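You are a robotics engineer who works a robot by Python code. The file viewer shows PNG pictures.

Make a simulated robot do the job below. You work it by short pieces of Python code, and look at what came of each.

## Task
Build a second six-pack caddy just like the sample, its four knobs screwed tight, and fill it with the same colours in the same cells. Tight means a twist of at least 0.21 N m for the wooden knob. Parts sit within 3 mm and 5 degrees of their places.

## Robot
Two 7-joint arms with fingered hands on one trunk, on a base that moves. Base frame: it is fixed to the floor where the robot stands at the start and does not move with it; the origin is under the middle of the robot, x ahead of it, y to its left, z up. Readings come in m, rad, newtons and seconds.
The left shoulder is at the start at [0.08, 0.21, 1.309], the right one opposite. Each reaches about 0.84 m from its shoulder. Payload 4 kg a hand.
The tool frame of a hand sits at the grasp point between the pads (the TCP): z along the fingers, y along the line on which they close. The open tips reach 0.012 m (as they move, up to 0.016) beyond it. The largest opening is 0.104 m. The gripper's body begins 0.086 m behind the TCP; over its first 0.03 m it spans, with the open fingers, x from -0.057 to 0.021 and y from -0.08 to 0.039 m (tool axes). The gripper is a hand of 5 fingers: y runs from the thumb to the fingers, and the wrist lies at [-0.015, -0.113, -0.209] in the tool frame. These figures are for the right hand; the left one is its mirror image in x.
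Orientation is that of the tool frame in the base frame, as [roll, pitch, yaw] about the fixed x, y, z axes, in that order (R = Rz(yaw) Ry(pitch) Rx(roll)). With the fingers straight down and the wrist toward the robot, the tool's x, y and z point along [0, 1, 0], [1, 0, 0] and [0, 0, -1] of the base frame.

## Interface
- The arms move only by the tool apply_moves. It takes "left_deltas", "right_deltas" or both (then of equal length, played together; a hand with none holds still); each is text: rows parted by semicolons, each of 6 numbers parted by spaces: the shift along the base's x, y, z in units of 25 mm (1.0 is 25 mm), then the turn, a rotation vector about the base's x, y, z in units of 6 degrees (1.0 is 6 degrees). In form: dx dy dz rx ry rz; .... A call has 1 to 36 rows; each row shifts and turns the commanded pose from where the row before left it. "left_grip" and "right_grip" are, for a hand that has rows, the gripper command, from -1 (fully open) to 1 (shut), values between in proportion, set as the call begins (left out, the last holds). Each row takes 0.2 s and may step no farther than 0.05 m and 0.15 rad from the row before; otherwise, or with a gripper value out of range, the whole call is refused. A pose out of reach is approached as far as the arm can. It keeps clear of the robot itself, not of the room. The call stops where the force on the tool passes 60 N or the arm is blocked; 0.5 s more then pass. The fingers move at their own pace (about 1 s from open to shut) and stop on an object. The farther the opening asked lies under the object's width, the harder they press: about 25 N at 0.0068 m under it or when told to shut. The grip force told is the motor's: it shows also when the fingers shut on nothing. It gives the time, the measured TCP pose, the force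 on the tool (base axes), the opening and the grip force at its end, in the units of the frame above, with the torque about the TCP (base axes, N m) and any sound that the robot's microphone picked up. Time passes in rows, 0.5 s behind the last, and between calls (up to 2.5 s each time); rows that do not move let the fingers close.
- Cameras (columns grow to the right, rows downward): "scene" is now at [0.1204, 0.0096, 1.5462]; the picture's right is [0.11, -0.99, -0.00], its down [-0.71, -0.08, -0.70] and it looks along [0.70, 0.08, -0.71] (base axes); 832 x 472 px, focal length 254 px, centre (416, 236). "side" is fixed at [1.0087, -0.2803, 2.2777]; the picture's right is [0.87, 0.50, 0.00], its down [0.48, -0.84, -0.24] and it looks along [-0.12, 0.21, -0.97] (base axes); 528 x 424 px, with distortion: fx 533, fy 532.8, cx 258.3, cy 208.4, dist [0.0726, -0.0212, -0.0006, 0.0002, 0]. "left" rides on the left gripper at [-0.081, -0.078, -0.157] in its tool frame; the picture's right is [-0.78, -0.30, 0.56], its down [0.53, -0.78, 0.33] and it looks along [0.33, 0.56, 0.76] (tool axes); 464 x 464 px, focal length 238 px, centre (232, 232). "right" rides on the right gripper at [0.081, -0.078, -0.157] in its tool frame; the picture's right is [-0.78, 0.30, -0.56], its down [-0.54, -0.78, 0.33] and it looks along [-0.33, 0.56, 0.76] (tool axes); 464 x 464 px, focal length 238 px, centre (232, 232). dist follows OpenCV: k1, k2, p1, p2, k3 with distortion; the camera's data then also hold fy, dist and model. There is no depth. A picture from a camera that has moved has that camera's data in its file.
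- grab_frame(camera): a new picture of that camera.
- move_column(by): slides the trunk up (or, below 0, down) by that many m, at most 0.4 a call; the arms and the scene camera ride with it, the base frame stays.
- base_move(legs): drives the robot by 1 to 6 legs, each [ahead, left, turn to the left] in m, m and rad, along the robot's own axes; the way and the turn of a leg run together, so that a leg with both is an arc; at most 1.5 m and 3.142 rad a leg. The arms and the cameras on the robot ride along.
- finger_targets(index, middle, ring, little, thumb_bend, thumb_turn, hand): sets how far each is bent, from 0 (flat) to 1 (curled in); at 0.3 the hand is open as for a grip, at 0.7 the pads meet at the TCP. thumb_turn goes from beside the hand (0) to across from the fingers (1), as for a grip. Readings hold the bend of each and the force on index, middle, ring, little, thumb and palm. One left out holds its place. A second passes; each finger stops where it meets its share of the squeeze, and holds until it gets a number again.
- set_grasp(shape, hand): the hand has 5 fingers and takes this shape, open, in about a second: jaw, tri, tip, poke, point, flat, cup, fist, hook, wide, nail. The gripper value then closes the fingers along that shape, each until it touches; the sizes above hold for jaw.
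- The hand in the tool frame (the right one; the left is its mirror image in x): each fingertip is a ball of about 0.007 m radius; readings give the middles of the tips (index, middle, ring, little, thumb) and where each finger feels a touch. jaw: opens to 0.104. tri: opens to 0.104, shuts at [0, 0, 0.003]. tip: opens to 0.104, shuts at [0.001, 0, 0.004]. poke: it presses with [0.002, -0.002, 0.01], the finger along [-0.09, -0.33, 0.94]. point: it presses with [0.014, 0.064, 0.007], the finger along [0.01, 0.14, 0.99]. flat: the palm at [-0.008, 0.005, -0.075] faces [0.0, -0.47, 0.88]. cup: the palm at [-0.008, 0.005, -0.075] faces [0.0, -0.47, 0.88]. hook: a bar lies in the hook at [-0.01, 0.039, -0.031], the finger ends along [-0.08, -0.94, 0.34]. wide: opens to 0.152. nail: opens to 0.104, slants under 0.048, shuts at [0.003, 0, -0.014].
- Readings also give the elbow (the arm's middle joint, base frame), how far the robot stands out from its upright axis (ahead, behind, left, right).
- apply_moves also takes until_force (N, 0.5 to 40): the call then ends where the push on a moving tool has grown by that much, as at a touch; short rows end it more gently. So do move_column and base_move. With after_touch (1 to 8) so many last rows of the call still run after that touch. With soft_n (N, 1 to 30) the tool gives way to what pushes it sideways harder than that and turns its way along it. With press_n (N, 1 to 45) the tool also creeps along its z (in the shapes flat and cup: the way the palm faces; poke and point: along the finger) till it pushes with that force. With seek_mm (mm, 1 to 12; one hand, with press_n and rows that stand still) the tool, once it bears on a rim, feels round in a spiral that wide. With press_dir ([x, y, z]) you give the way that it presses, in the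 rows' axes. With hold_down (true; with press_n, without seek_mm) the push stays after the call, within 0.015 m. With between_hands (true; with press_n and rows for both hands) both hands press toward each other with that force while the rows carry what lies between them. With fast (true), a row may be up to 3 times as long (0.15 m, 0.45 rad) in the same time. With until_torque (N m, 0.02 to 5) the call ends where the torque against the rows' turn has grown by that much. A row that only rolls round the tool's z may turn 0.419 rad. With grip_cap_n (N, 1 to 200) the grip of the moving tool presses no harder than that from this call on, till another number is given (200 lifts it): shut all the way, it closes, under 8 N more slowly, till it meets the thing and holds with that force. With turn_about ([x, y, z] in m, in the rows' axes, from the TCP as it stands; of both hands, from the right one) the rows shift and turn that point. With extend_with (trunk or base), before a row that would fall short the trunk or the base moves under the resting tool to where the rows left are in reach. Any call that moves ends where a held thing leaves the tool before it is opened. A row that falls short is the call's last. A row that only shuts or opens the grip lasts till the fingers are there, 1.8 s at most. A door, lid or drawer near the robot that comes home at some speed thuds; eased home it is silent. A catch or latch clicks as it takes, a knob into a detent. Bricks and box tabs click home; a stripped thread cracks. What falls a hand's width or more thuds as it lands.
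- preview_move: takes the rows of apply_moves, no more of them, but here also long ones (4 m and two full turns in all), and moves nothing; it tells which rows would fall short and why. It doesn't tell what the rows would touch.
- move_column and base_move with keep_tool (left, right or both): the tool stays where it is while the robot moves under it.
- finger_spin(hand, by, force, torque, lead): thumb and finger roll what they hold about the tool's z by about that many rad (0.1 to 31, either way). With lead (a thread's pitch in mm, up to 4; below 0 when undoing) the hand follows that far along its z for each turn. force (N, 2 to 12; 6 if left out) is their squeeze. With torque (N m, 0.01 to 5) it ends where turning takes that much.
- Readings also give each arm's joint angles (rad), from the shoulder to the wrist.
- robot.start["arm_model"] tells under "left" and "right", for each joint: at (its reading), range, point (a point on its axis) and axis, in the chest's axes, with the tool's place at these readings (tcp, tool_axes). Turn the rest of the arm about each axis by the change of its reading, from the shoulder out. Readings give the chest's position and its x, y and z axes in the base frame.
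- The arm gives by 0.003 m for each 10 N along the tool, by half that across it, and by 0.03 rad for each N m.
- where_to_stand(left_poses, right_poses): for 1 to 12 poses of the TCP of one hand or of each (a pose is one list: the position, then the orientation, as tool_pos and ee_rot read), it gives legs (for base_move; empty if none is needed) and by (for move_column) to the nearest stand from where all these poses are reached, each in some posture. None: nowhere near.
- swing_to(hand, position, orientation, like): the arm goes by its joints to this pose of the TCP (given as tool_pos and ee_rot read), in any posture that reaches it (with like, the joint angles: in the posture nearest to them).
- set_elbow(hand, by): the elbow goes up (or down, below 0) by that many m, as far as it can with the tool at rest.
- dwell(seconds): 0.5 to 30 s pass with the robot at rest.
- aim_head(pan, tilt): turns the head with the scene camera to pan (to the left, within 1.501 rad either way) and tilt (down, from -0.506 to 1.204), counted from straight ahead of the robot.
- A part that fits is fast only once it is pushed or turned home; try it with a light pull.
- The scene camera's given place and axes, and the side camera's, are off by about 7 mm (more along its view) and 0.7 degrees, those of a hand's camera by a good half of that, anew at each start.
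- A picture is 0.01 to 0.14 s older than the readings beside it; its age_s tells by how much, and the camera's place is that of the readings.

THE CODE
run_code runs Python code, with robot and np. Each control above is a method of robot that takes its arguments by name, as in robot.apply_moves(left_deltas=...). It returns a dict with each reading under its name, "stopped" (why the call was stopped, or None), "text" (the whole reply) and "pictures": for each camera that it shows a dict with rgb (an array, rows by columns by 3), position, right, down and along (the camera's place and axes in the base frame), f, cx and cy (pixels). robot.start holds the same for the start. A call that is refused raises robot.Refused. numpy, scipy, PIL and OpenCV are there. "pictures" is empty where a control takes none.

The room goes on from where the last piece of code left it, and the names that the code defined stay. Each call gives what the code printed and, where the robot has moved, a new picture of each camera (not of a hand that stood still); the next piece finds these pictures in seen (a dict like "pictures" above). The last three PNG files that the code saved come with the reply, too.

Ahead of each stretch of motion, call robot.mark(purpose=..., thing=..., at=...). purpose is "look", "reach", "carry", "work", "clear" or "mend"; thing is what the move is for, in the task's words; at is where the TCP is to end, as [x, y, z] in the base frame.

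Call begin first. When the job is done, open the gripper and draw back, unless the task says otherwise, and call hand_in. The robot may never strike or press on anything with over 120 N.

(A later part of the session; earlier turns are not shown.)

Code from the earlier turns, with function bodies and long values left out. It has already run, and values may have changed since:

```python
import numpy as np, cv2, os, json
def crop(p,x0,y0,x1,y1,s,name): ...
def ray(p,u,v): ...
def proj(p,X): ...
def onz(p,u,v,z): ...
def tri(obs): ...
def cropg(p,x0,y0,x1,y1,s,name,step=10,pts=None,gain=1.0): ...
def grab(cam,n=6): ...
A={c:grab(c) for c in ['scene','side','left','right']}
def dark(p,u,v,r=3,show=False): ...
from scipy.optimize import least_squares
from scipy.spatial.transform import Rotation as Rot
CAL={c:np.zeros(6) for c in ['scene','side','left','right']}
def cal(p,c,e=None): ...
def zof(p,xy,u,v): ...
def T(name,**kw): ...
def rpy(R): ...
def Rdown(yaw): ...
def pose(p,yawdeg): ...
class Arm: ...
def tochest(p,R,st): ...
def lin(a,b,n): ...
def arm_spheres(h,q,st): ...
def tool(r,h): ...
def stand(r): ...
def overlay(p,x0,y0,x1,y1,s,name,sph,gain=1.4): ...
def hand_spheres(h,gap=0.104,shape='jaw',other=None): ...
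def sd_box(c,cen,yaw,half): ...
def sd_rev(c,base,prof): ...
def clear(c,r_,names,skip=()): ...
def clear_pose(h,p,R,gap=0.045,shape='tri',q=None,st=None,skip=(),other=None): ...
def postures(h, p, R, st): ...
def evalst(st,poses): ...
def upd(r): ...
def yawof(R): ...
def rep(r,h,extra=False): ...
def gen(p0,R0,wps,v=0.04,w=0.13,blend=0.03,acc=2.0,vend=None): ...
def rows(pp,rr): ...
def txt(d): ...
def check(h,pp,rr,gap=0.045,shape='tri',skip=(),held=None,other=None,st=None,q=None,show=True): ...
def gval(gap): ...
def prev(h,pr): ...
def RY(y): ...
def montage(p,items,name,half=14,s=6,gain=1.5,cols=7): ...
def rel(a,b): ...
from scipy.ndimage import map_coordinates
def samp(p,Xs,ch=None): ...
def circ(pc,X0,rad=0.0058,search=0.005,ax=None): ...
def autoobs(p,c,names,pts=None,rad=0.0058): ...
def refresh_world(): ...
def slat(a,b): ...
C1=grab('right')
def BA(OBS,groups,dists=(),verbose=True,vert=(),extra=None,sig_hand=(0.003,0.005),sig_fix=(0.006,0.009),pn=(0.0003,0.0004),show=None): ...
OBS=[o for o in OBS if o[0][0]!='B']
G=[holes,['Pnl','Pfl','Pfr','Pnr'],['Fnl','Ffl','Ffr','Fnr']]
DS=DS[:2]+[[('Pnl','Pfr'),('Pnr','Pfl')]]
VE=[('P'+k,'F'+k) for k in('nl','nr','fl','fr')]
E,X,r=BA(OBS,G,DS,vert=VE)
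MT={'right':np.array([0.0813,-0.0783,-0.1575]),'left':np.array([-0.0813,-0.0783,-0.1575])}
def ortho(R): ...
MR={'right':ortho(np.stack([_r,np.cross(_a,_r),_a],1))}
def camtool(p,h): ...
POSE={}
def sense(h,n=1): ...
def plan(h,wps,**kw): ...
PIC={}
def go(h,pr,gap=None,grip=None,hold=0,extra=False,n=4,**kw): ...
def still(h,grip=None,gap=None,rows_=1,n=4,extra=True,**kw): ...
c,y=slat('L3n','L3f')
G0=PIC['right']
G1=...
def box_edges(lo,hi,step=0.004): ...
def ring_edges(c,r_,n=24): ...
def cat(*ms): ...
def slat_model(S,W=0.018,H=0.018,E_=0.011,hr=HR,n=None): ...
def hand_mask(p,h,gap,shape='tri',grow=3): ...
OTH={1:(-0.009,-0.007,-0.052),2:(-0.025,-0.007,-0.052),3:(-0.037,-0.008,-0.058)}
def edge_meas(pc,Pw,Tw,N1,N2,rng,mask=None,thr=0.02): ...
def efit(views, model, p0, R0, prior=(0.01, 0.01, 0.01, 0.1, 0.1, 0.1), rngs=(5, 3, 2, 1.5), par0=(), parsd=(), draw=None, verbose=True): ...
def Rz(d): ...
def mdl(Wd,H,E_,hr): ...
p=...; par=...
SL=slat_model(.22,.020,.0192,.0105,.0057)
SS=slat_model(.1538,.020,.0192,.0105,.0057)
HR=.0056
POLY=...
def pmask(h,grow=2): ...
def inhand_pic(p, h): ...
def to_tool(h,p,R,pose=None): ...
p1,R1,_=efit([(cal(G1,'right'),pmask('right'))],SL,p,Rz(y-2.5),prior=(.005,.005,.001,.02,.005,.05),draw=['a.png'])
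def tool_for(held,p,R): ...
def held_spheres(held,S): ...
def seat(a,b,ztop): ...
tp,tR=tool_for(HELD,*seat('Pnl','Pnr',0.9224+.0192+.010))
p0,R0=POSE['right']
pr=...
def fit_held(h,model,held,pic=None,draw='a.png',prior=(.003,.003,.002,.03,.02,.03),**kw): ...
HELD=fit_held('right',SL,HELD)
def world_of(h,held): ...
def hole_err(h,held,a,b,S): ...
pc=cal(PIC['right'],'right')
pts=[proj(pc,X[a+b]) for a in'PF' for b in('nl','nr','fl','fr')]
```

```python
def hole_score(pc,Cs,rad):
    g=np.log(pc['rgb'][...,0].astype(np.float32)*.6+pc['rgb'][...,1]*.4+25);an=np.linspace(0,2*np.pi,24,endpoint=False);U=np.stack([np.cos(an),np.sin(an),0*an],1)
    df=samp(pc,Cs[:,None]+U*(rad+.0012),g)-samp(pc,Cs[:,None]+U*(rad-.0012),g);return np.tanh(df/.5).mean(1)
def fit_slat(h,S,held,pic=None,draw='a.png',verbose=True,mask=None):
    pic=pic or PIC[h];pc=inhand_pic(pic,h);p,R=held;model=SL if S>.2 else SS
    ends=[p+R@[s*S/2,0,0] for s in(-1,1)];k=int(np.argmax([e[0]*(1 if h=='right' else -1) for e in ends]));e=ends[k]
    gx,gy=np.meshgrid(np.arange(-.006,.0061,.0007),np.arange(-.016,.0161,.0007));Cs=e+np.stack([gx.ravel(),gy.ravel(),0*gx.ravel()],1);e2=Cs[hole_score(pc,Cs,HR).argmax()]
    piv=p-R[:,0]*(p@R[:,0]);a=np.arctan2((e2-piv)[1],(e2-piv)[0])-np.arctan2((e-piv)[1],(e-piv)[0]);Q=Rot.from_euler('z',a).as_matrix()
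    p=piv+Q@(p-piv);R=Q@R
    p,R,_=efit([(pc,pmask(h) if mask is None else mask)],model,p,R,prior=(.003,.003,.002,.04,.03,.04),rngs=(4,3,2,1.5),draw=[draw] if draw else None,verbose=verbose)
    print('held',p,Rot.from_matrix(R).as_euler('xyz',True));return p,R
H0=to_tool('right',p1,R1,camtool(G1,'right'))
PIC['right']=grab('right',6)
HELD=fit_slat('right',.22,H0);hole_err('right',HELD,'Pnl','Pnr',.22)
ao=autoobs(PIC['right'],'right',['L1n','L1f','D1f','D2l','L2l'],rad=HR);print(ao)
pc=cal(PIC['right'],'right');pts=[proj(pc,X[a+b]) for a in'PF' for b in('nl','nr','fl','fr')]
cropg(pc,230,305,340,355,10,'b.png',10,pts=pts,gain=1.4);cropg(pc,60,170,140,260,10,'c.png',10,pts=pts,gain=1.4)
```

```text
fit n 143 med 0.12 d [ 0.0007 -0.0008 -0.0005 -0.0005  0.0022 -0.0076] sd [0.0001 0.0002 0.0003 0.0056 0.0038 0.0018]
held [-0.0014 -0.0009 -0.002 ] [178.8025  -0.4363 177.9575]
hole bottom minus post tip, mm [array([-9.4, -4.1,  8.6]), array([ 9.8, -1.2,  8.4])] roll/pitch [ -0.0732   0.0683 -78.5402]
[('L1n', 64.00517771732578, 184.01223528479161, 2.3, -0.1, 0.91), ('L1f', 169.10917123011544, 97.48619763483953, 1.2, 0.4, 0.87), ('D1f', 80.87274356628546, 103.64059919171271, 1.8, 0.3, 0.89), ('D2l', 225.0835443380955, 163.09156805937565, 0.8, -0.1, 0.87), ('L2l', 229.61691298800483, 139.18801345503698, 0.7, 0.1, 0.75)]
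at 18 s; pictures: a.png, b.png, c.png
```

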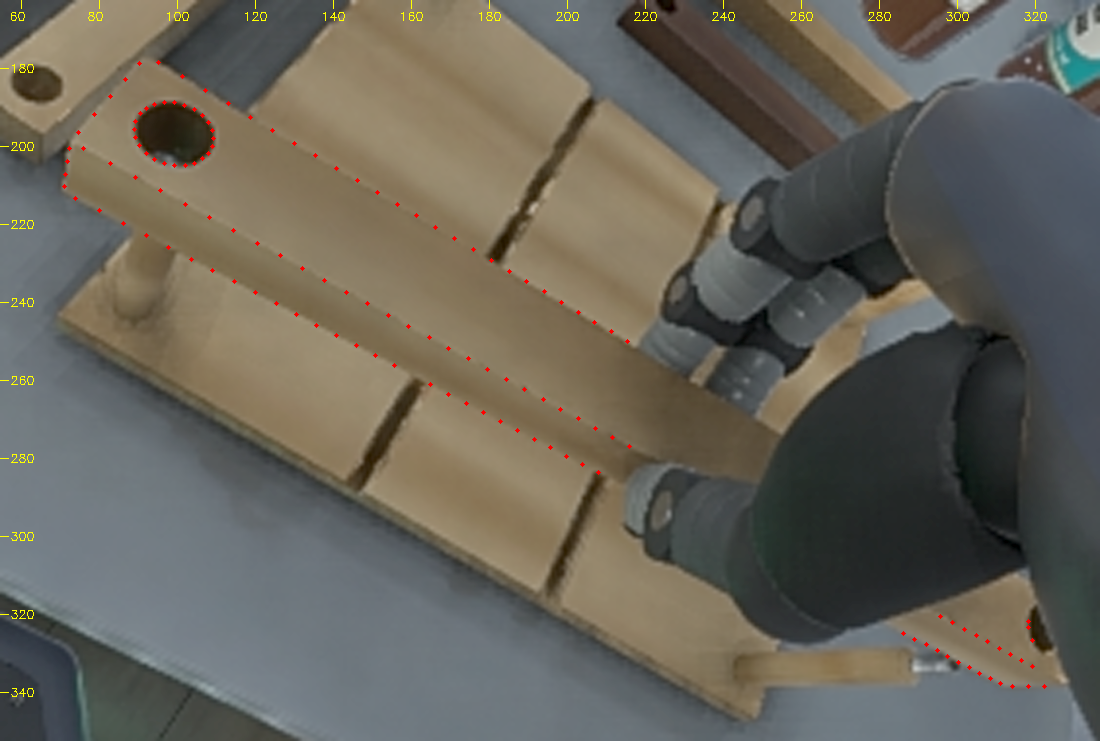

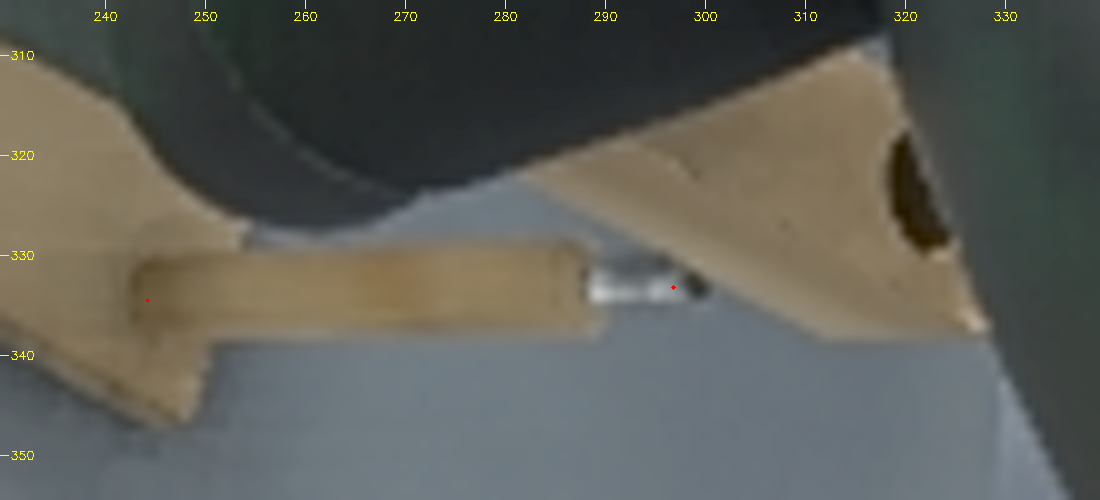

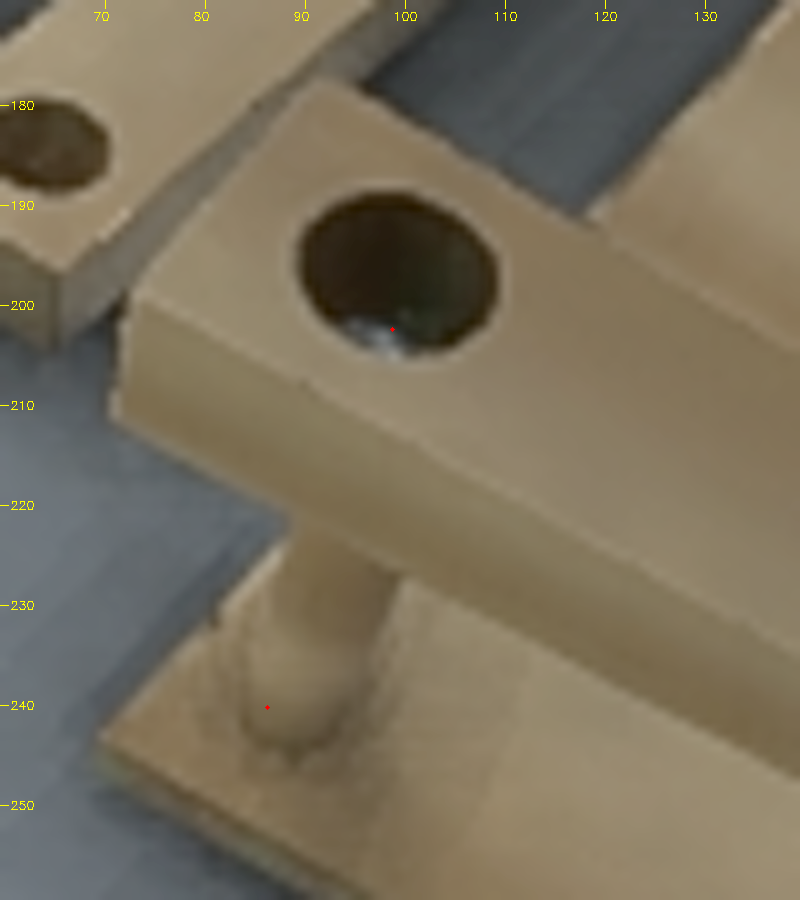

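```python
P1=PIC['right']
for a in ao: OBS.append((a[0],'right',P1,a[1],a[2],0.25))
for n,uv in dict(Pnr=(298.6,332.6),Fnr=(245,333.8),Fnl=(88.6,239.8)).items(): OBS.append((n,'right',P1,*uv,0.6))
ao0=autoobs(G0,'right',['L3n','L3f','L1n','D1n','L1f','D1f'],rad=HR);print(ao0)
for a in ao0:
    if a[5]>.6: OBS.append((a[0],'right',G0,a[1],a[2],0.3))
E,X,r=BA(OBS,G,DS,vert=VE,pn=(.0005,.0007),show='PF'); CAL.update(E)
def cyl_edges(c,r_,z0,z1,cam,n=8):
    d=np.array(cam[:2])-c[:2];L=np.linalg.norm(d);d/=L;t=np.array([-d[1],d[0]]);out=[[],[],[],[]]
    for s in(-1,1):
        nn=d*(r_/L)+s*t*np.sqrt(max(0,1-(r_/L)**2))
        for z in np.linspace(z0,z1,n):
            p=np.array([*(np.array(c[:2])+r_*nn),z]);v=cam-p;v/=np.linalg.norm(v)
            for o,x in zip(out,(p,[0,0,1.],v,v)): o.append(x)
    return [np.array(o) for o in out]
def line_edges(a,b,n1=(0,0,1.),n2=None,step=.005):
    a=np.array(a,float);b=np.array(b,float);n=max(2,int(np.linalg.norm(b-a)/step));t=(np.arange(n)+.5)/n
    return [a+t[:,None]*(b-a),np.tile((b-a)/np.linalg.norm(b-a),(n,1)),np.tile(n1,(n,1)).astype(float),np.tile(n1 if n2 is None else n2,(n,1)).astype(float)]
_bb=box_edges([-.0875,-.1205,-.012],[.0875,.1205,0],.006)
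def base_model(cam,a=.0875,b=.1205,t=.012,gc=.034,gw=.005,pr_=.005,z0=.006,posts=((-1,-1),(-1,1),(1,-1),(1,1)),plate=True):
    ms=[]
    if plate:
        ms.append([_bb[0]*[a/.0875,b/.1205,t/.012]]+_bb[1:])
        for s in(-1,1):
            for e in(-1,1): ms.append(line_edges([-.08,s*gc+e*gw/2,0],[.08,s*gc+e*gw/2,0]))
    for su,sv in posts:
        c=np.array([su*.0769,sv*.11]);ms.append(cyl_edges(c,pr_,z0,.072,cam,12))
    return cat(*ms)
def caddy_pose():
    c=np.mean([X['F'+k] for k in('nl','nr','fl','fr')],0);d=X['Fnl']-X['Fnr']+X['Ffl']-X['Ffr'];return c,Rz(np.degrees(np.arctan2(d[1],d[0]))-90)
cp,cR=caddy_pose();print(cp,yawof(cR@np.array([[0,1,0],[1,0,0],[0,0,-1.]])))
def slat_mask(pc,p,R,S,grow=2):
    m=np.zeros(pc['rgb'].shape[:2],np.uint8);cs=np.array([[x,y_,z] for x in(-S/2-.0105,S/2+.0105) for y_ in(-.01,.01) for z in(0,-.0192)])@R.T+p
    cv2.fillConvexPoly(m,cv2.convexHull(proj(pc,cs).astype(np.int32)),1);return cv2.dilate(m,np.ones((2*grow+1,)*2,np.uint8))>0
HELD=fit_slat('right',.22,HELD,draw=None)
for pic,mk,nm in((A['right'],None,'a.png'),(C1,pmask('right',6),'b.png'),(P1,pmask('right')|slat_mask(inhand_pic(P1,'right'),*HELD,.22),'c.png')):
    pc=cal(pic,'right');cam=cR.T@(pc['position']-cp)
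    p,R,par=efit([(pc,mk)],lambda *k:base_model(cam,*k),cp,cR,prior=(.003,.003,.0005,.0005,.0005,.01),rngs=(3,2,1.5),par0=(.0875,.1205,.012,.034,.005,.005),parsd=(.002,)*6,draw=[nm]);print(p,par)
```

```text
[('L3n', 101.21027482742858, 190.55026332762068, -0.6, -0.4, 0.92), ('L3f', 320.46337254002674, 327.63483889325465, -0.4, 0.0, 0.73), ('L1n', 278.5796840944508, 44.283260726908, -0.6, -0.2, 0.75), ('D1n', 260.8832414235921, 8.214901639937892, -0.8, -0.4, 0.81), ('L1f', 357.9669967573631, 135.3023832482281, -0.6, -0.2, 0.74), ('D1f', 320.7238430477347, 76.2057128055271, -0.6, -0.0, 0.7)]
scene [-0.0026  0.0084  0.0007 -0.0003  0.0019  0.0067] sd [0.002  0.0024 0.0019 0.002  0.0021 0.0015]
side [-0.0018 -0.0031 -0.0051  0.0049  0.0011 -0.0044] sd [0.0043 0.0039 0.0025 0.0026 0.003  0.0018]
left [-0.0007 -0.0002  0.0014  0.0021  0.0039 -0.0051] sd [0.0015 0.0012 0.0017 0.0016 0.0017 0.0015]
right [-0.0005  0.0014 -0.0027 -0.0069 -0.0015 -0.0004] sd [0.0013 0.0009 0.0016 0.0011 0.0012 0.0012]
Ffl [0.793  0.0092 0.8327] sd [0.0006 0.0006 0.0022] maxres 0.7
Ffr [ 0.8174 -0.2092  0.8327] sd [0.0005 0.0005 0.0022] maxres 0.3
Fnl [ 0.6403 -0.0078  0.8327] sd [0.0006 0.0006 0.0022] maxres 0.5
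Fnr [ 0.6647 -0.2263  0.8327] sd [0.0005 0.0005 0.0022] maxres 0.8
Pfl [0.793  0.0092 0.9229] sd [0.0006 0.0006 0.0021] maxres 0.8
Pfr [ 0.8174 -0.2092  0.9228] sd [0.0005 0.0005 0.0022] maxres 1.1
Pnl [ 0.6402 -0.0078  0.9229] sd [0.0006 0.0006 0.0021] maxres 0.6
Pnr [ 0.6646 -0.2263  0.9228] sd [0.0005 0.0005 0.0021] maxres 0.7
rms 0.19260001502507176 picdev [0.0007 0.0002 0.0006 0.0002 0.0004 0.0003]
[ 0.7288 -0.1085  0.8327] 6.373818782367692
fit n 143 med 0.12 d [-0.     -0.0007  0.0003  0.0007 -0.0011 -0.0003] sd [0.0001 0.0002 0.0003 0.0055 0.0038 0.0018]
held [-0.0014 -0.0016 -0.0023] [178.8408  -0.3708 178.018 ]
fit n 414 med 0.11 d [-0.      0.0001 -0.0015  0.0001  0.     -0.      0.089   0.1212  0.0001
  0.034   0.0065  0.0049] sd [0.0002 0.0001 0.0005 0.0005 0.0005 0.0009 0.0001 0.0002 0.0005 0.0001
 0.0002 0.0001]
[ 0.7288 -0.1085  0.8312] [0.089  0.1212 0.0001 0.034  0.0065 0.0049]
fit n 331 med 0.07 d [ 0.0005  0.0006 -0.0016 -0.     -0.      0.0005  0.089   0.122   0.0064
  0.0341  0.0068  0.0048] sd [0.0001 0.0006 0.0004 0.0005 0.0005 0.0008 0.0001 0.0004 0.0005 0.0001
 0.0002 0.0001]
[ 0.7292 -0.1079  0.8311] [0.089  0.122  0.0064 0.0341 0.0068 0.0048]
fit n 257 med 0.14 d [ 0.0012 -0.0007 -0.0016  0.0002 -0.0003 -0.0002  0.0891  0.1214 -0.
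  0.0342  0.0051  0.0051] sd [0.0002 0.0001 0.0004 0.0006 0.0009 0.0007 0.0001 0.0002 0.0004 0.0001
 0.0002 0.0001]
[ 0.7301 -0.1091  0.8311] [ 0.0891  0.1214 -0.      0.0342  0.0051  0.0051]
at 18 s; pictures: a.png, b.png, c.png
```

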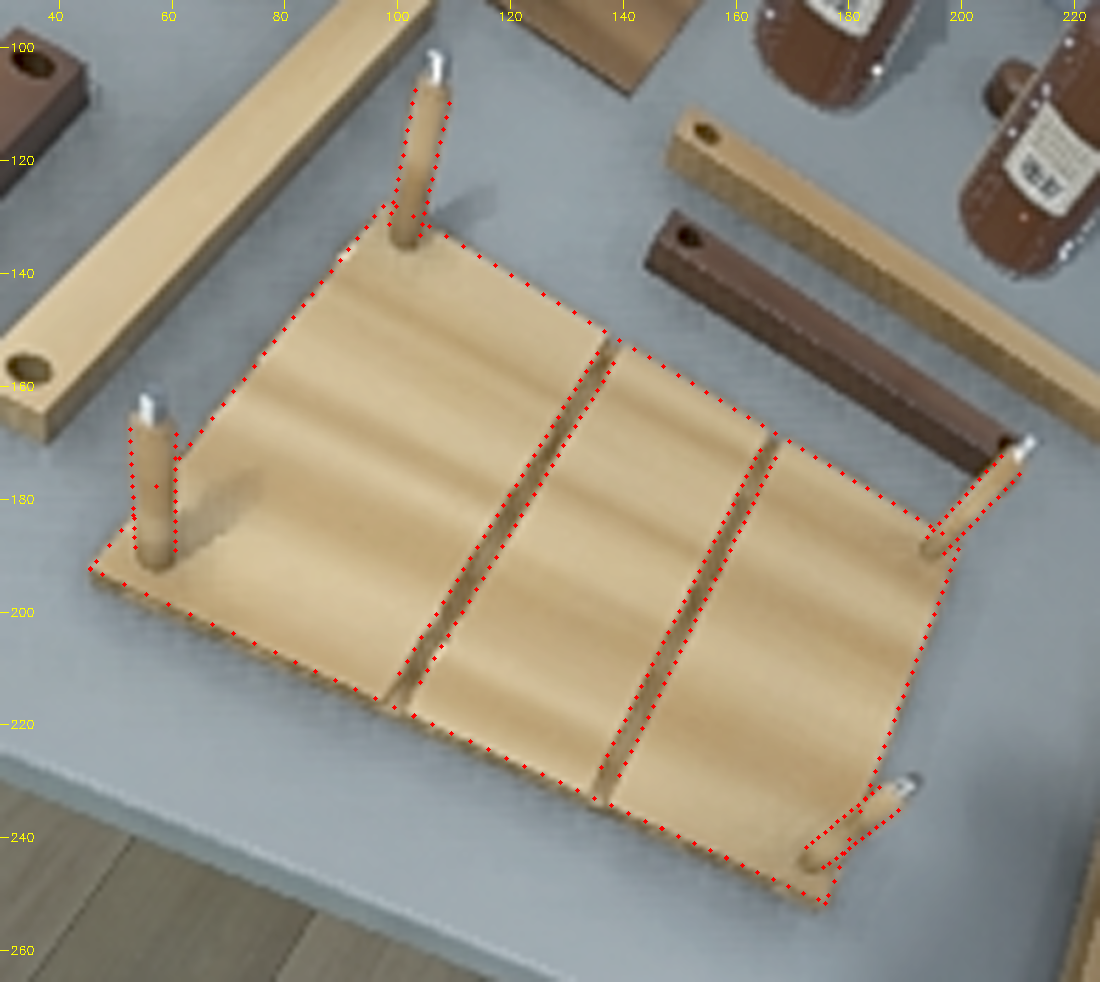

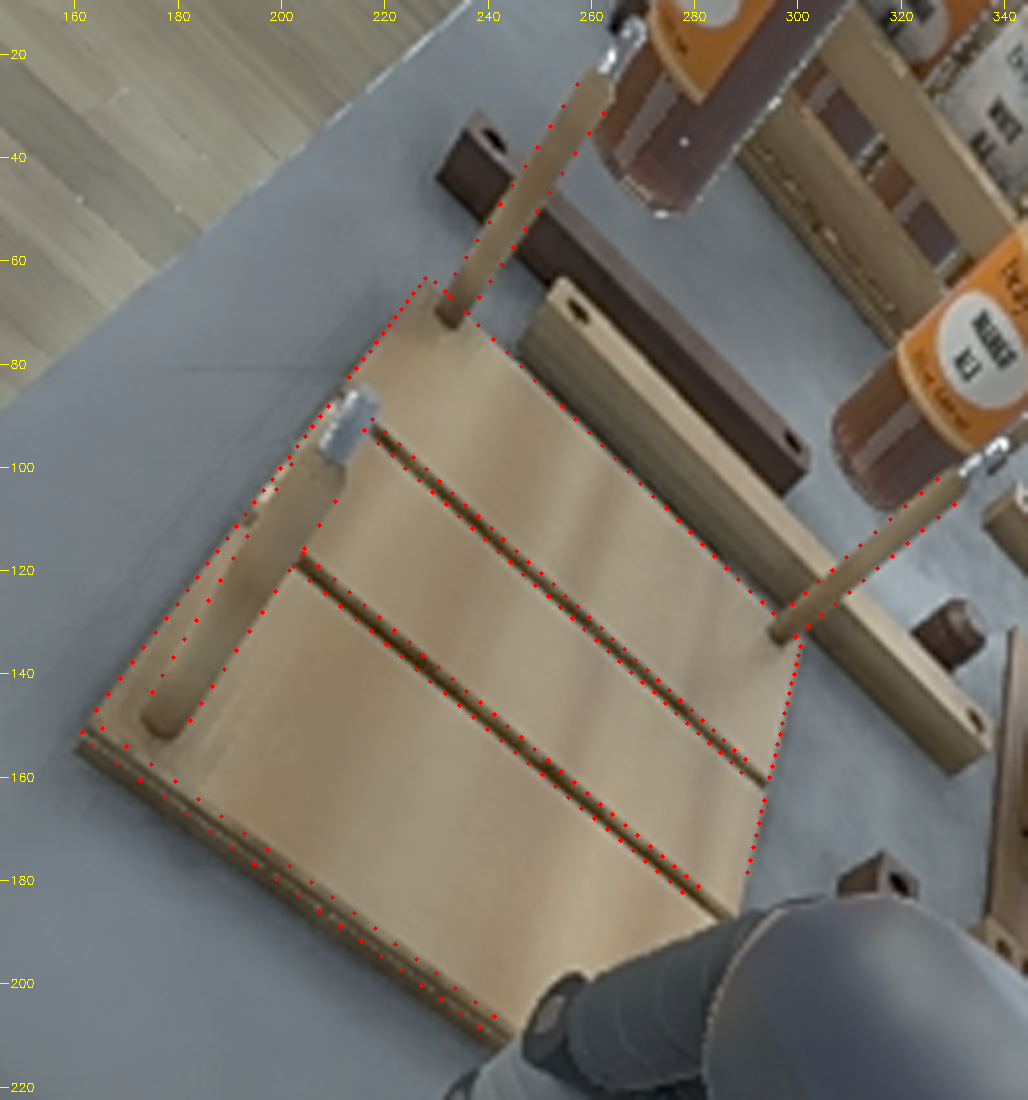

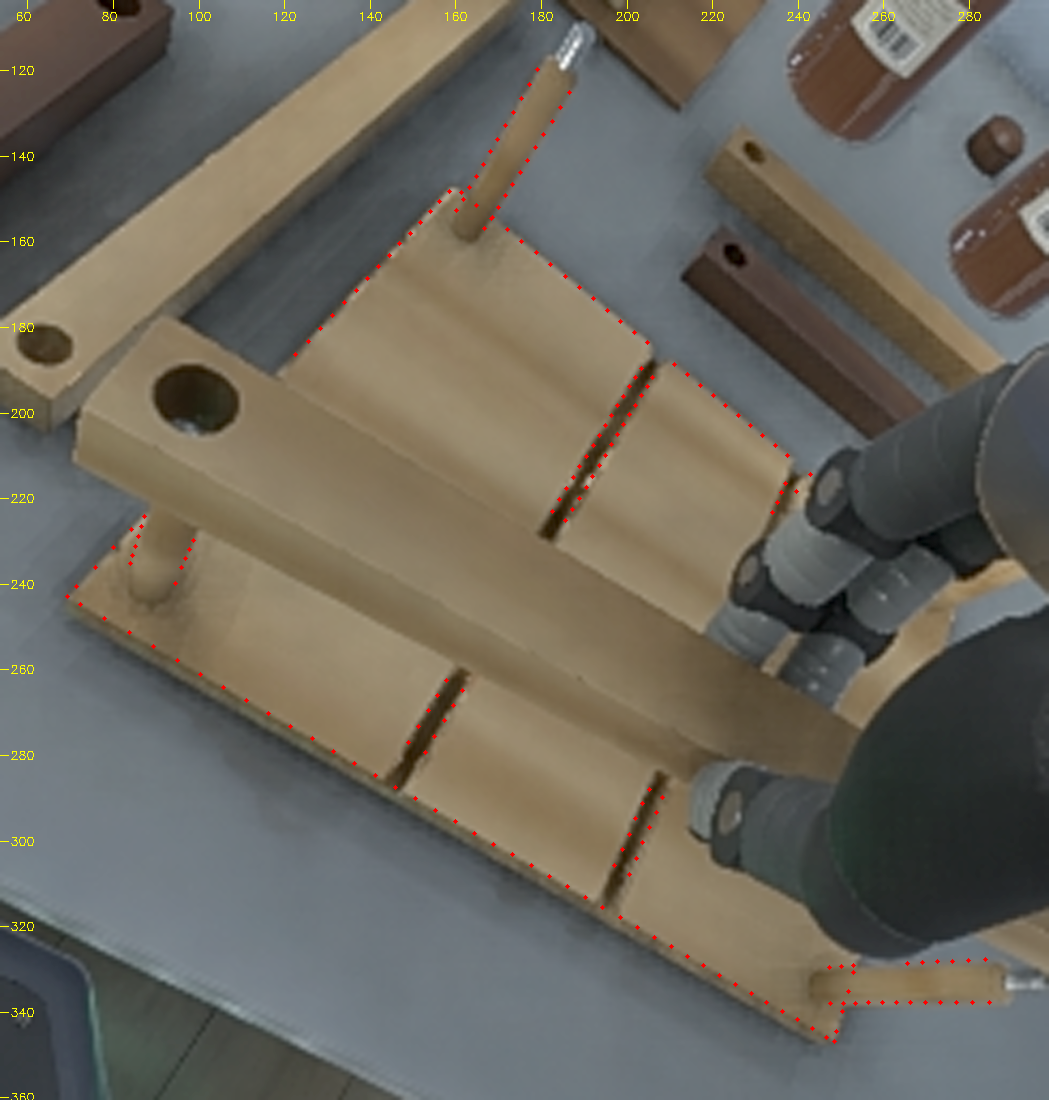

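```python
CP=np.array([.7292,-.1085,.8312]);CR=Rz(6.37);ZB=.8312;HP=.0915;HS=.019
def base_model(cam,z0=.006,plate=True,posts=((-1,-1),(-1,1),(1,-1),(1,1)),grooves=True,zt=.072):
    ms=[];a,b=.0888,.1213
    if plate:
        cs=[(-a,-b,0),(a,-b,0),(a,b,0),(-a,b,0)]
        for i in range(4): ms.append(line_edges(cs[i],cs[(i+1)%4],step=.006))
    if grooves:
        for s in(-1,1):
            for e in(-1,1): ms.append(line_edges([-.08,s*.034+e*.0026,0],[.08,s*.034+e*.0026,0],step=.008))
    for su,sv in posts: ms.append(cyl_edges(np.array([su*.0769,sv*.11]),.0049,z0,zt,cam,14))
    return cat(*ms)
def hull_mask(pc,pts,grow=2):
    m=np.zeros(pc['rgb'].shape[:2],np.uint8);cv2.fillConvexPoly(m,cv2.convexHull(np.clip(proj(pc,pts),-3000,3000).astype(np.int32)),1);return cv2.dilate(m,np.ones((2*grow+1,)*2,np.uint8))>0
PLACED=[]  # (S, centre of top in caddy frame, R in caddy frame)
def see_caddy(h,mask=None,pic=None,draw='b.png',prior=(.003,.003,.0007,.0007,.0007,.01),rngs=(3,2,1.5),**kw):
    pc=cal(pic or PIC[h],h);cam=CR.T@(pc['position']-CP);m=base_model(cam,**kw);mk=pmask(h) if mask is None else mask|pmask(h)
    ms=[m]
    for S,p,R in PLACED:
        s_=SL if S>.2 else SS;ms.append([s_[0]@R.T+p,s_[1]@R.T,s_[2]@R.T,s_[3]@R.T])
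    m=cat(*ms);ok=np.ones(len(m[0]),bool);wt=np.arange(len(m[0]))<len(ms[0][0])
    for S,p,R in PLACED:   # drop points hidden behind placed slats
        o=R.T@(cam-p);Q=(m[0]-p)@R;d=Q-o;lo=np.array([-S/2-.0105,-.01,-HS])-.001;hi=np.array([S/2+.0105,.01,0])+.001
        t1=(lo-o)/d;t2=(hi-o)/d;tn=np.minimum(t1,t2).max(1);tf=np.maximum(t1,t2).min(1);ok&=~((tn<tf)&(tn<1))
    ok&=wt;m=[x[ok] for x in m]
    p,R,_=efit([(pc,mk)],m,CP,CR,prior=prior,rngs=rngs,draw=[draw] if draw else None);print('caddy',p,Rot.from_matrix(R).as_euler('xyz',True));return p,R
SEAT={'near':(np.array([-.0769,0,0]),Rz(-90)),'far':(np.array([.0769,0,0]),Rz(-90)),'right':(np.array([0,-.11,0]),Rz(0)),'left':(np.array([0,.11,0]),Rz(0))}
def seat_tool(h,held,where,ztop,cpose=None,off=(0,0)):
    p,R=cpose or (CP,CR);R=Rz(np.degrees(np.arctan2(R[1,0],R[0,0])));sp,sR=SEAT[where];best=None
    for f_ in(0,180):
        tp,tR=tool_for(held,p+R@(sp+[off[0],off[1],ztop]),R@sR@Rz(f_));a=Rot.from_matrix(tR@POSE[h][1].T).magnitude()
        if best is None or a<best[0]: best=(a,tp,tR)
    return best[1],best[2]
def slat_err(h,held,where,S,cpose):
    p,R=world_of(h,held);cp_,cR_=cpose;sp,sR=SEAT[where];out=[]
    for s in(-1,1):
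        q=cR_.T@(p+R@[s*S/2,0,-HS]-cp_);tg=min([sp+sR@[k*S/2,0,0] for k in(-1,1)],key=lambda t:np.linalg.norm((t-q)[:2]));out.append(np.round((q-tg)*1000,1))
    print('hole bottoms vs posts (u,v,height over base) mm',out,'roll',np.round(Rot.from_matrix(R).as_euler('xyz',True)[:2],2));return np.array(out)
def look_slat(h,S,where,**kw):
    global HELD,CSEEN
    HELD=fit_slat(h,S,HELD,verbose=False);CSEEN=see_caddy(h,slat_mask(inhand_pic(PIC[h],h),*HELD,S),**kw);return slat_err(h,HELD,where,S,CSEEN)
sense('right');look_slat('right',.22,'near')
tp,tR=seat_tool('right',HELD,'near',HP+HS+.003,CSEEN)
r=go('right',plan('right',[(tp,tR)],v=.01,w=.03))
look_slat('right',.22,'near')
```

```text
held [-0.0014 -0.0016 -0.0023] [178.8458  -0.3758 178.016 ]
fit n 196 med 0.16 d [ 0.0006 -0.0007 -0.      0.0006 -0.0054 -0.0004] sd [0.0002 0.0001 0.0003 0.0022 0.0026 0.0011]
caddy [ 0.7299 -0.1091  0.8312] [ 0.0363 -0.3091  6.3488]
hole bottoms vs posts (u,v,height over base) mm [array([-10.9,  -1.5, 100.6]), array([  8.5,  -0.7, 100.6])] roll [-0.03  0.01]
t 19.7 stop None right [ 0.6548 -0.1147  0.9426] yaw 4.71 z [ 0.014  -0.0039 -0.9999] F [0.2, -0.4, -0.5] T [0.04, -0.02, 0.02] gap 0.0119 gf 25.5
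  cam-pose [ 0.6538 -0.1164  0.9428] yaw 4.70 err mm [-1.2 -0.3  0.5] rot [-0.0018  0.0072  0.0059]
held [-0.0011 -0.0016 -0.0023] [179.153   -0.2737 179.0448]
fit n 197 med 0.14 d [-0.0013 -0.0011 -0.0008  0.0061 -0.0002  0.0024] sd [0.0001 0.0001 0.0002 0.0016 0.0007 0.0007]
caddy [ 0.7281 -0.1097  0.8304] [ 0.3494 -0.0107  6.5093]
hole bottoms vs posts (u,v,height over base) mm [array([ 2.3,  1.2, 94.8]), array([-1. ,  1.3, 96.6])] roll [-0.11 -0.14]
at 20 s; pictures: scene, right, side, a.png, b.png
```

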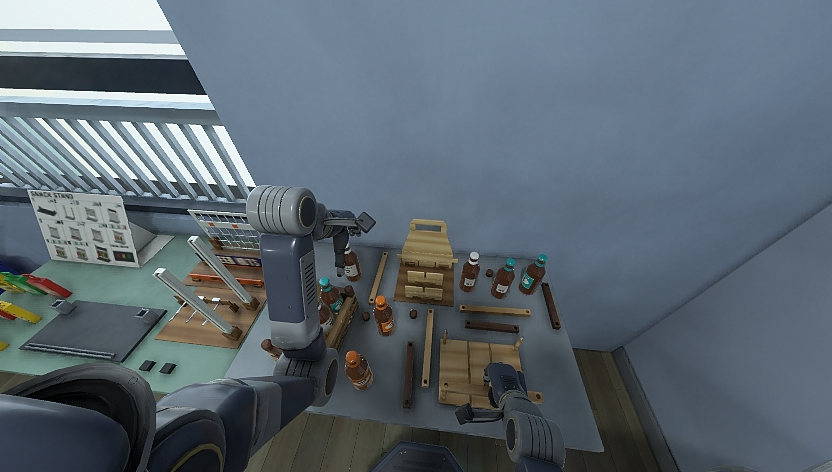

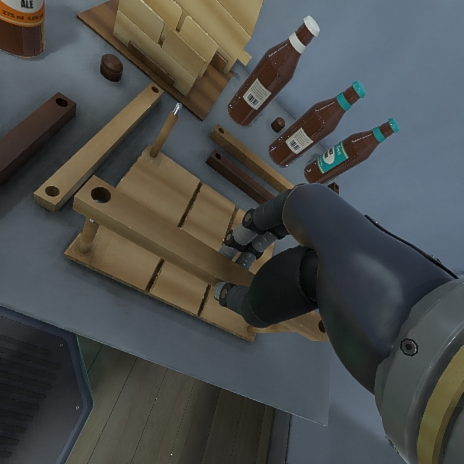

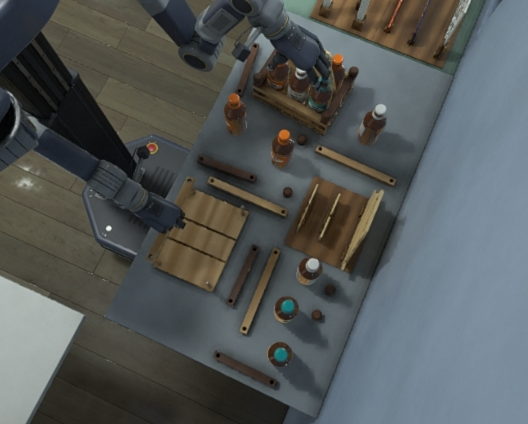

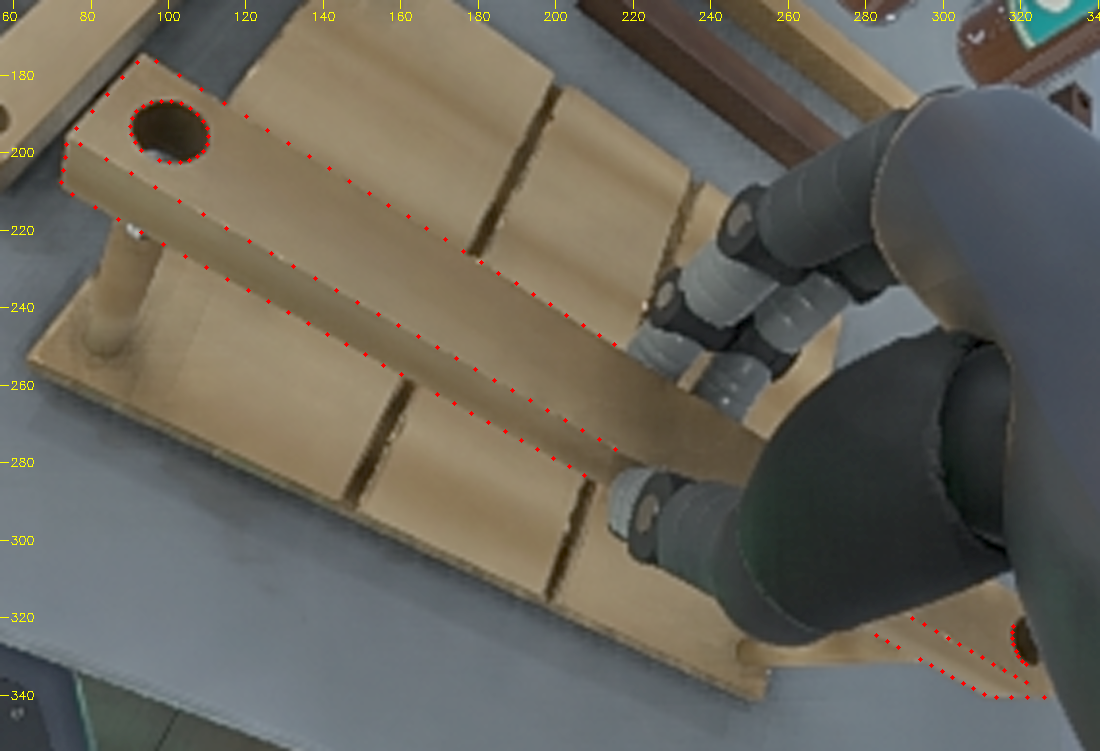

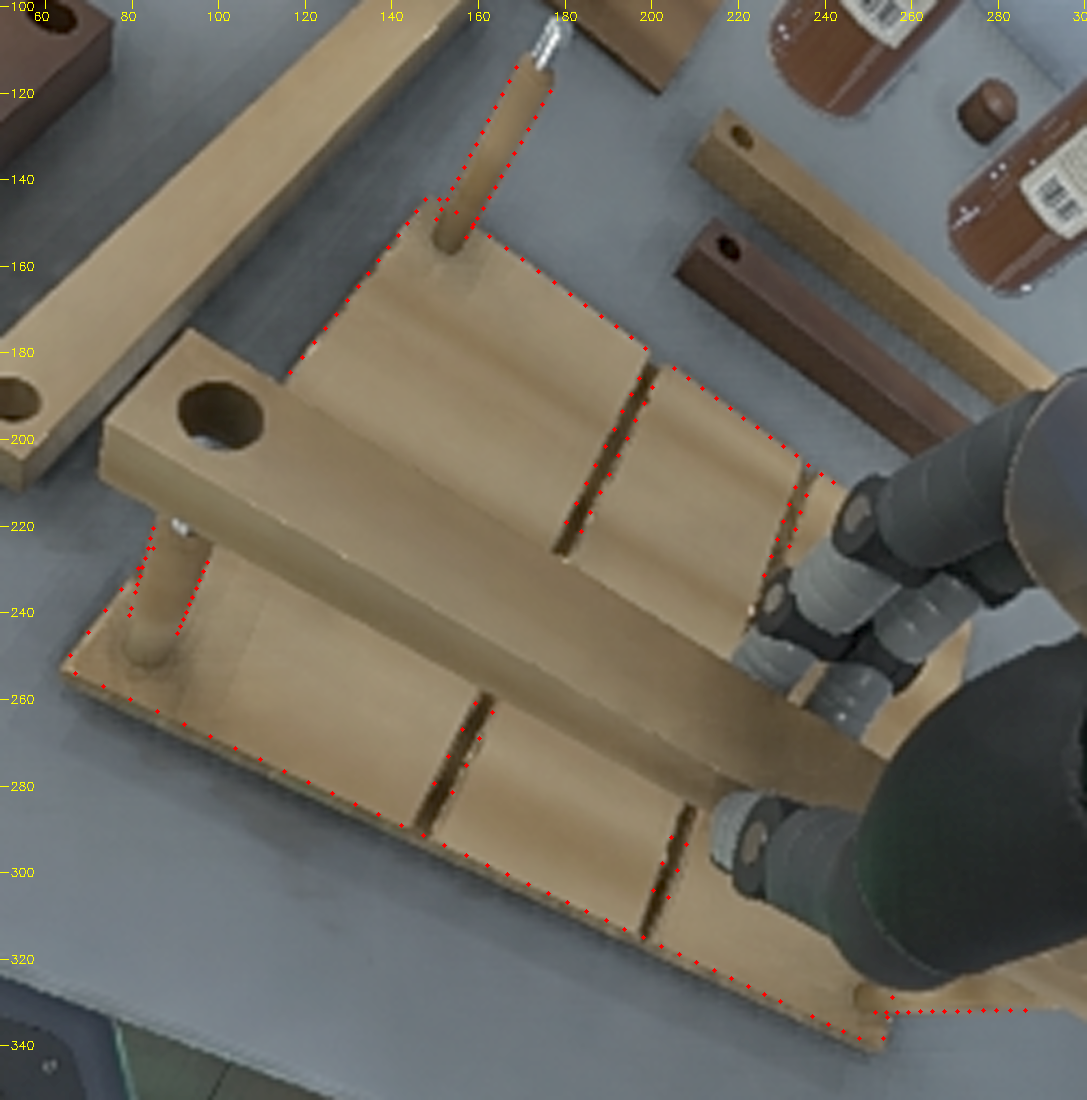

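```python
def efit(views,model,p0,R0,prior=(.01,.01,.01,.1,.1,.1),rngs=(5,3,2,1.5),par0=(),parsd=(),draw=None,verbose=True,sig=0.5):
    x=np.zeros(6+len(par0));x[6:]=par0;pri=np.array(list(prior)+list(parsd));xr=x.copy()
    def W(x):
        m=model(*x[6:]) if callable(model) else model;R=R0@Rot.from_rotvec(x[3:6]).as_matrix();p=p0+R0@x[:3]
        return m[0]@R.T+p,m[1]@R.T,m[2]@R.T,m[3]@R.T
    for rng in rngs:
        ms=[edge_meas(pc,*W(x),rng,mk) for pc,mk in views];cc=1.0 if rng<3 else 3.0
        def f(x):
            Pw=W(x)[0];e=np.concatenate([(((proj(pc,Pw)-tg)*nn).sum(1)*w)[v]/sig for (pc,_),(v,tg,nn,w) in zip(views,ms)])
            return np.concatenate([np.sign(e)*cc*np.sqrt(np.log1p((e/cc)**2)),(x-xr)/pri])
        s=least_squares(f,x,x_scale=pri);x=s.x
    sd=np.sqrt(np.diag(np.linalg.pinv(s.jac.T@s.jac)))
    if verbose: print('fit n',len(s.fun),'med %.2f'%(np.median(np.abs(s.fun))*sig),'d',x,'sd',sd)
    if draw:
        for j,nm in enumerate(draw):
            if nm is None: continue
            pc=views[j][0];uv=proj(pc,W(x)[0])[ms[j][0]];lo=np.maximum(uv.min(0)-15,0).astype(int);hi=np.minimum(uv.max(0)+15,pc['rgb'].shape[1::-1]).astype(int);sc=min(10,900/max(hi-lo))
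            cropg(pc,lo[0],lo[1],hi[0],hi[1],sc,nm,20,pts=uv,gain=1.4)
    return p0+R0@x[:3],R0@Rot.from_rotvec(x[3:6]).as_matrix(),x[6:]
e=look_slat('right',.22,'near',prior=(.003,.003,.001,.001,.001,.01))
tp,tR=seat_tool('right',HELD,'near',HP+HS+.002,CSEEN)
r=go('right',plan('right',[(tp,tR,.003),(tp-[0,0,.027],tR,.005)],w=.02,blend=.001,acc=1),until_force=4,extra=True)
e=look_slat('right',.22,'near',prior=(.003,.003,.001,.001,.001,.01),zt=.06)
```

```text
held [-0.0011 -0.0016 -0.0023] [179.1669  -0.2752 179.0444]
fit n 200 med 0.17 d [-0.0012 -0.0012 -0.0008  0.0013 -0.0003  0.0018] sd [0.0001 0.0001 0.0002 0.0009 0.0009 0.0008]
caddy [ 0.7281 -0.1099  0.8304] [ 0.0765 -0.0171  6.4752]
hole bottoms vs posts (u,v,height over base) mm [array([ 2.2,  0.9, 95.3]), array([-0.9,  0.9, 96.2])] roll [-0.09 -0.14]
t 21.6 stop None right [ 0.6544 -0.1164  0.9142] yaw 5.12 z [ 0.023  -0.004  -0.9997] F [-0.3, 0.6, -0.7] T [0.0, 0.02, 0.01] gap 0.0119 gf 24.8
  q [0.414, -0.688, -0.328, 1.899, -0.138, -0.579, -0.131] elbow [0.2467, -0.143, 1.1955] chest [0.3435, 0.0028, 1.417] ff [12.3, 12.0, 0.0, 0.0, 24.3, 0.0] tips [[0.0091, 0.0124, 0.0033], [-0.0092, 0.0134, 0.0041], [-0.0246, -0.0041, -0.0655], [-0.0368, -0.0047, -0.0715], [-0.0007, -0.0161, 0.0035]]
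  cam-pose [ 0.6539 -0.1161  0.9131] yaw 5.10 err mm [ 0.7  1.2 -0.5] rot [-0.0002 -0.0062 -0.0074]
held [-0.001  -0.0015 -0.0021] [178.9435  -0.2237 179.0027]
fit n 182 med 0.16 d [-0.0007  0.0003 -0.0006  0.0006 -0.0004 -0.0017] sd [0.0001 0.0001 0.0002 0.0009 0.0009 0.0008]
caddy [ 0.7285 -0.1083  0.8306] [ 0.0348 -0.0252  6.2712]
hole bottoms vs posts (u,v,height over base) mm [array([ 0.7, -0.6, 65.4]), array([ 0. , -0.6, 65.9])] roll [ 0.13 -0.1 ]
at 22 s; pictures: scene, right, side, a.png, b.png
```

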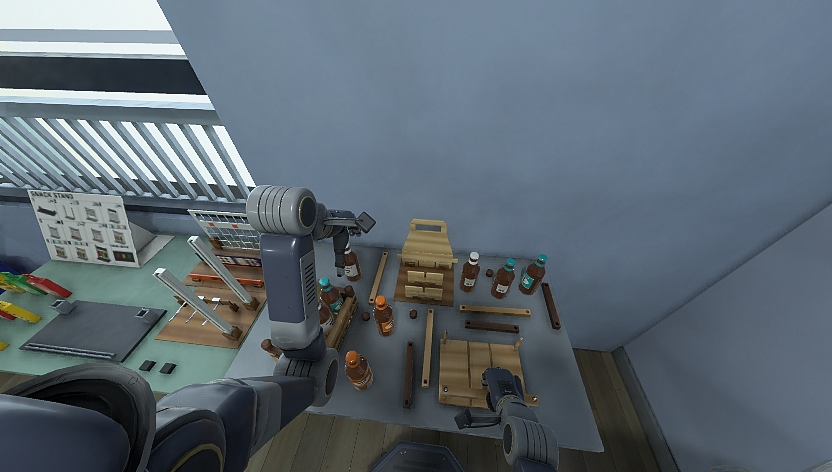

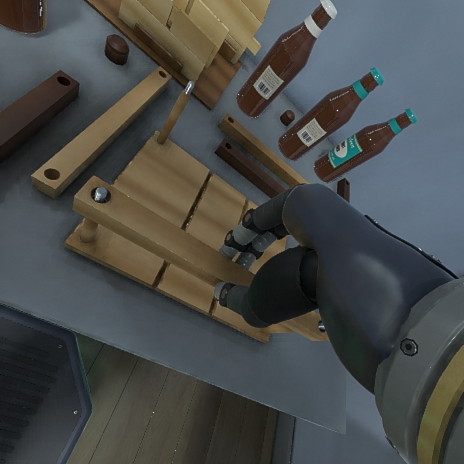

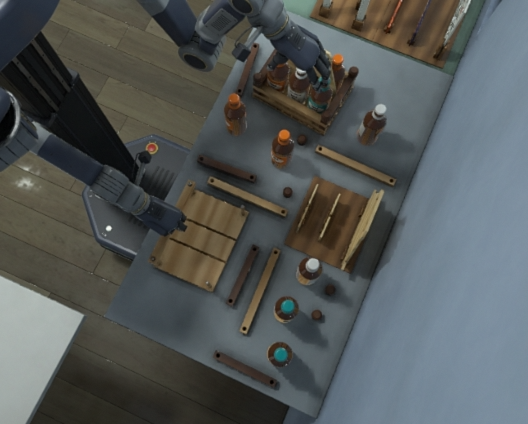

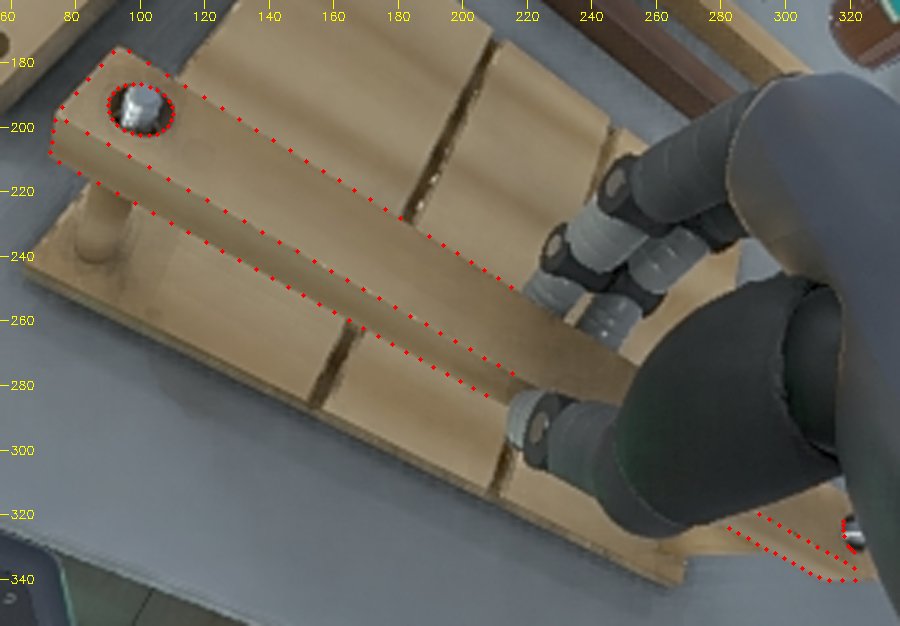

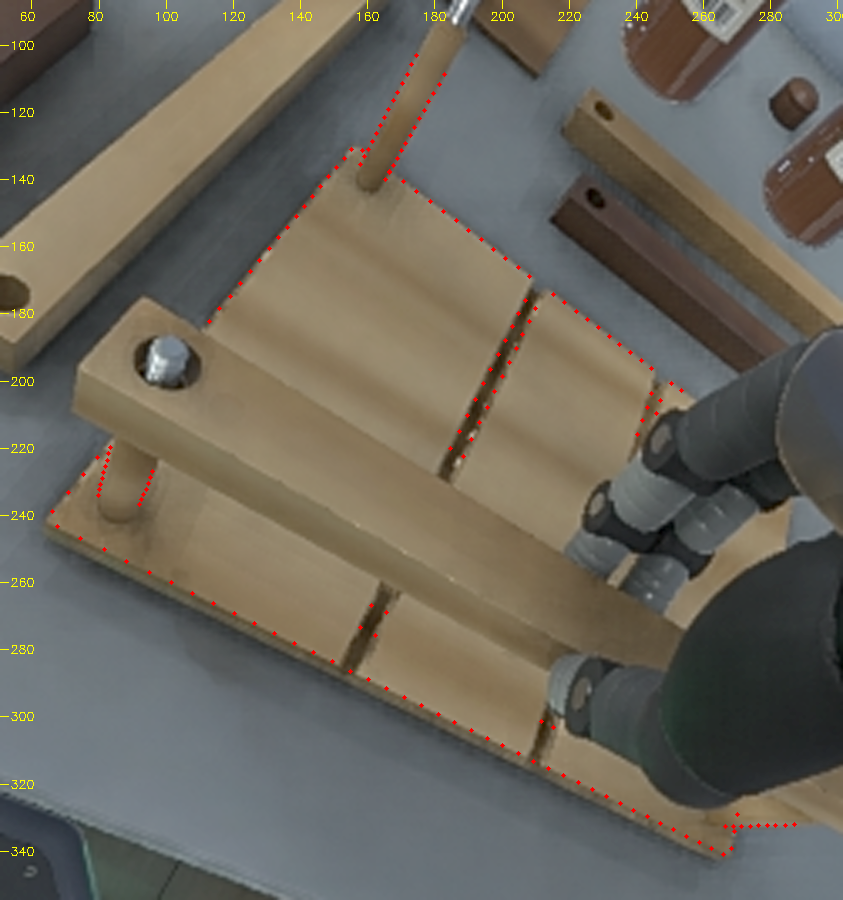

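```python
def down(h,dz,uf=4,v=.005,dxy=(0,0),**kw):
    p,R=POSE[h];return go(h,gen(p,R,[(p+[dxy[0],dxy[1],-dz],R)],v=v,acc=1),until_force=uf,**kw)
r=down('right',.069,dxy=(-.0003,.0005),extra=True)
e=look_slat('right',.22,'near',prior=(.003,.003,.001,.001,.001,.01),z0=.025)
```

```text
t 25.3 stop stopped in row 15 (right hand): the force on the tool changed by as much as was asked; the commanded pose now lies on the row's line, as far along as the tool got right [ 0.654  -0.1167  0.8487] yaw 5.23 z [ 0.023  -0.0039 -0.9997] F [0.4, -0.4, 1.5] T [-0.01, 0.0, 0.04] gap 0.0117 gf 25.2
  q [0.407, -0.606, -0.3, 1.649, -0.115, -0.407, -0.119] elbow [0.2626, -0.1508, 1.1841] chest [0.3435, 0.0028, 1.417] ff [12.3, 12.2, 0.0, 0.1, 25.0, 0.1] tips [[0.0091, 0.0124, 0.0033], [-0.0092, 0.0134, 0.0041], [-0.0246, -0.0041, -0.0655], [-0.0368, -0.0047, -0.0715], [-0.0004, -0.0159, 0.0032]]
  cam-pose [ 0.6542 -0.1167  0.8495] yaw 5.27 err mm [ 0.6 -1.1  5.4] rot [ 0.0008 -0.0005  0.0031]
held [-0.0006 -0.0016 -0.0021] [178.7836  -0.2707 179.2279]
fit n 162 med 0.23 d [ 0.0001 -0.      0.0002  0.0019 -0.001   0.    ] sd [0.0002 0.0001 0.0002 0.0008 0.0009 0.0007]
caddy [ 0.7293 -0.1085  0.8314] [ 0.1108 -0.0576  6.371 ]
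hole bottoms vs posts (u,v,height over base) mm [array([ 0.3, -0.3,  0.9]), array([-0.9, -0.3,  1.4])] roll [ 0. -0.]
at 25 s; pictures: scene, right, side, a.png, b.png
```

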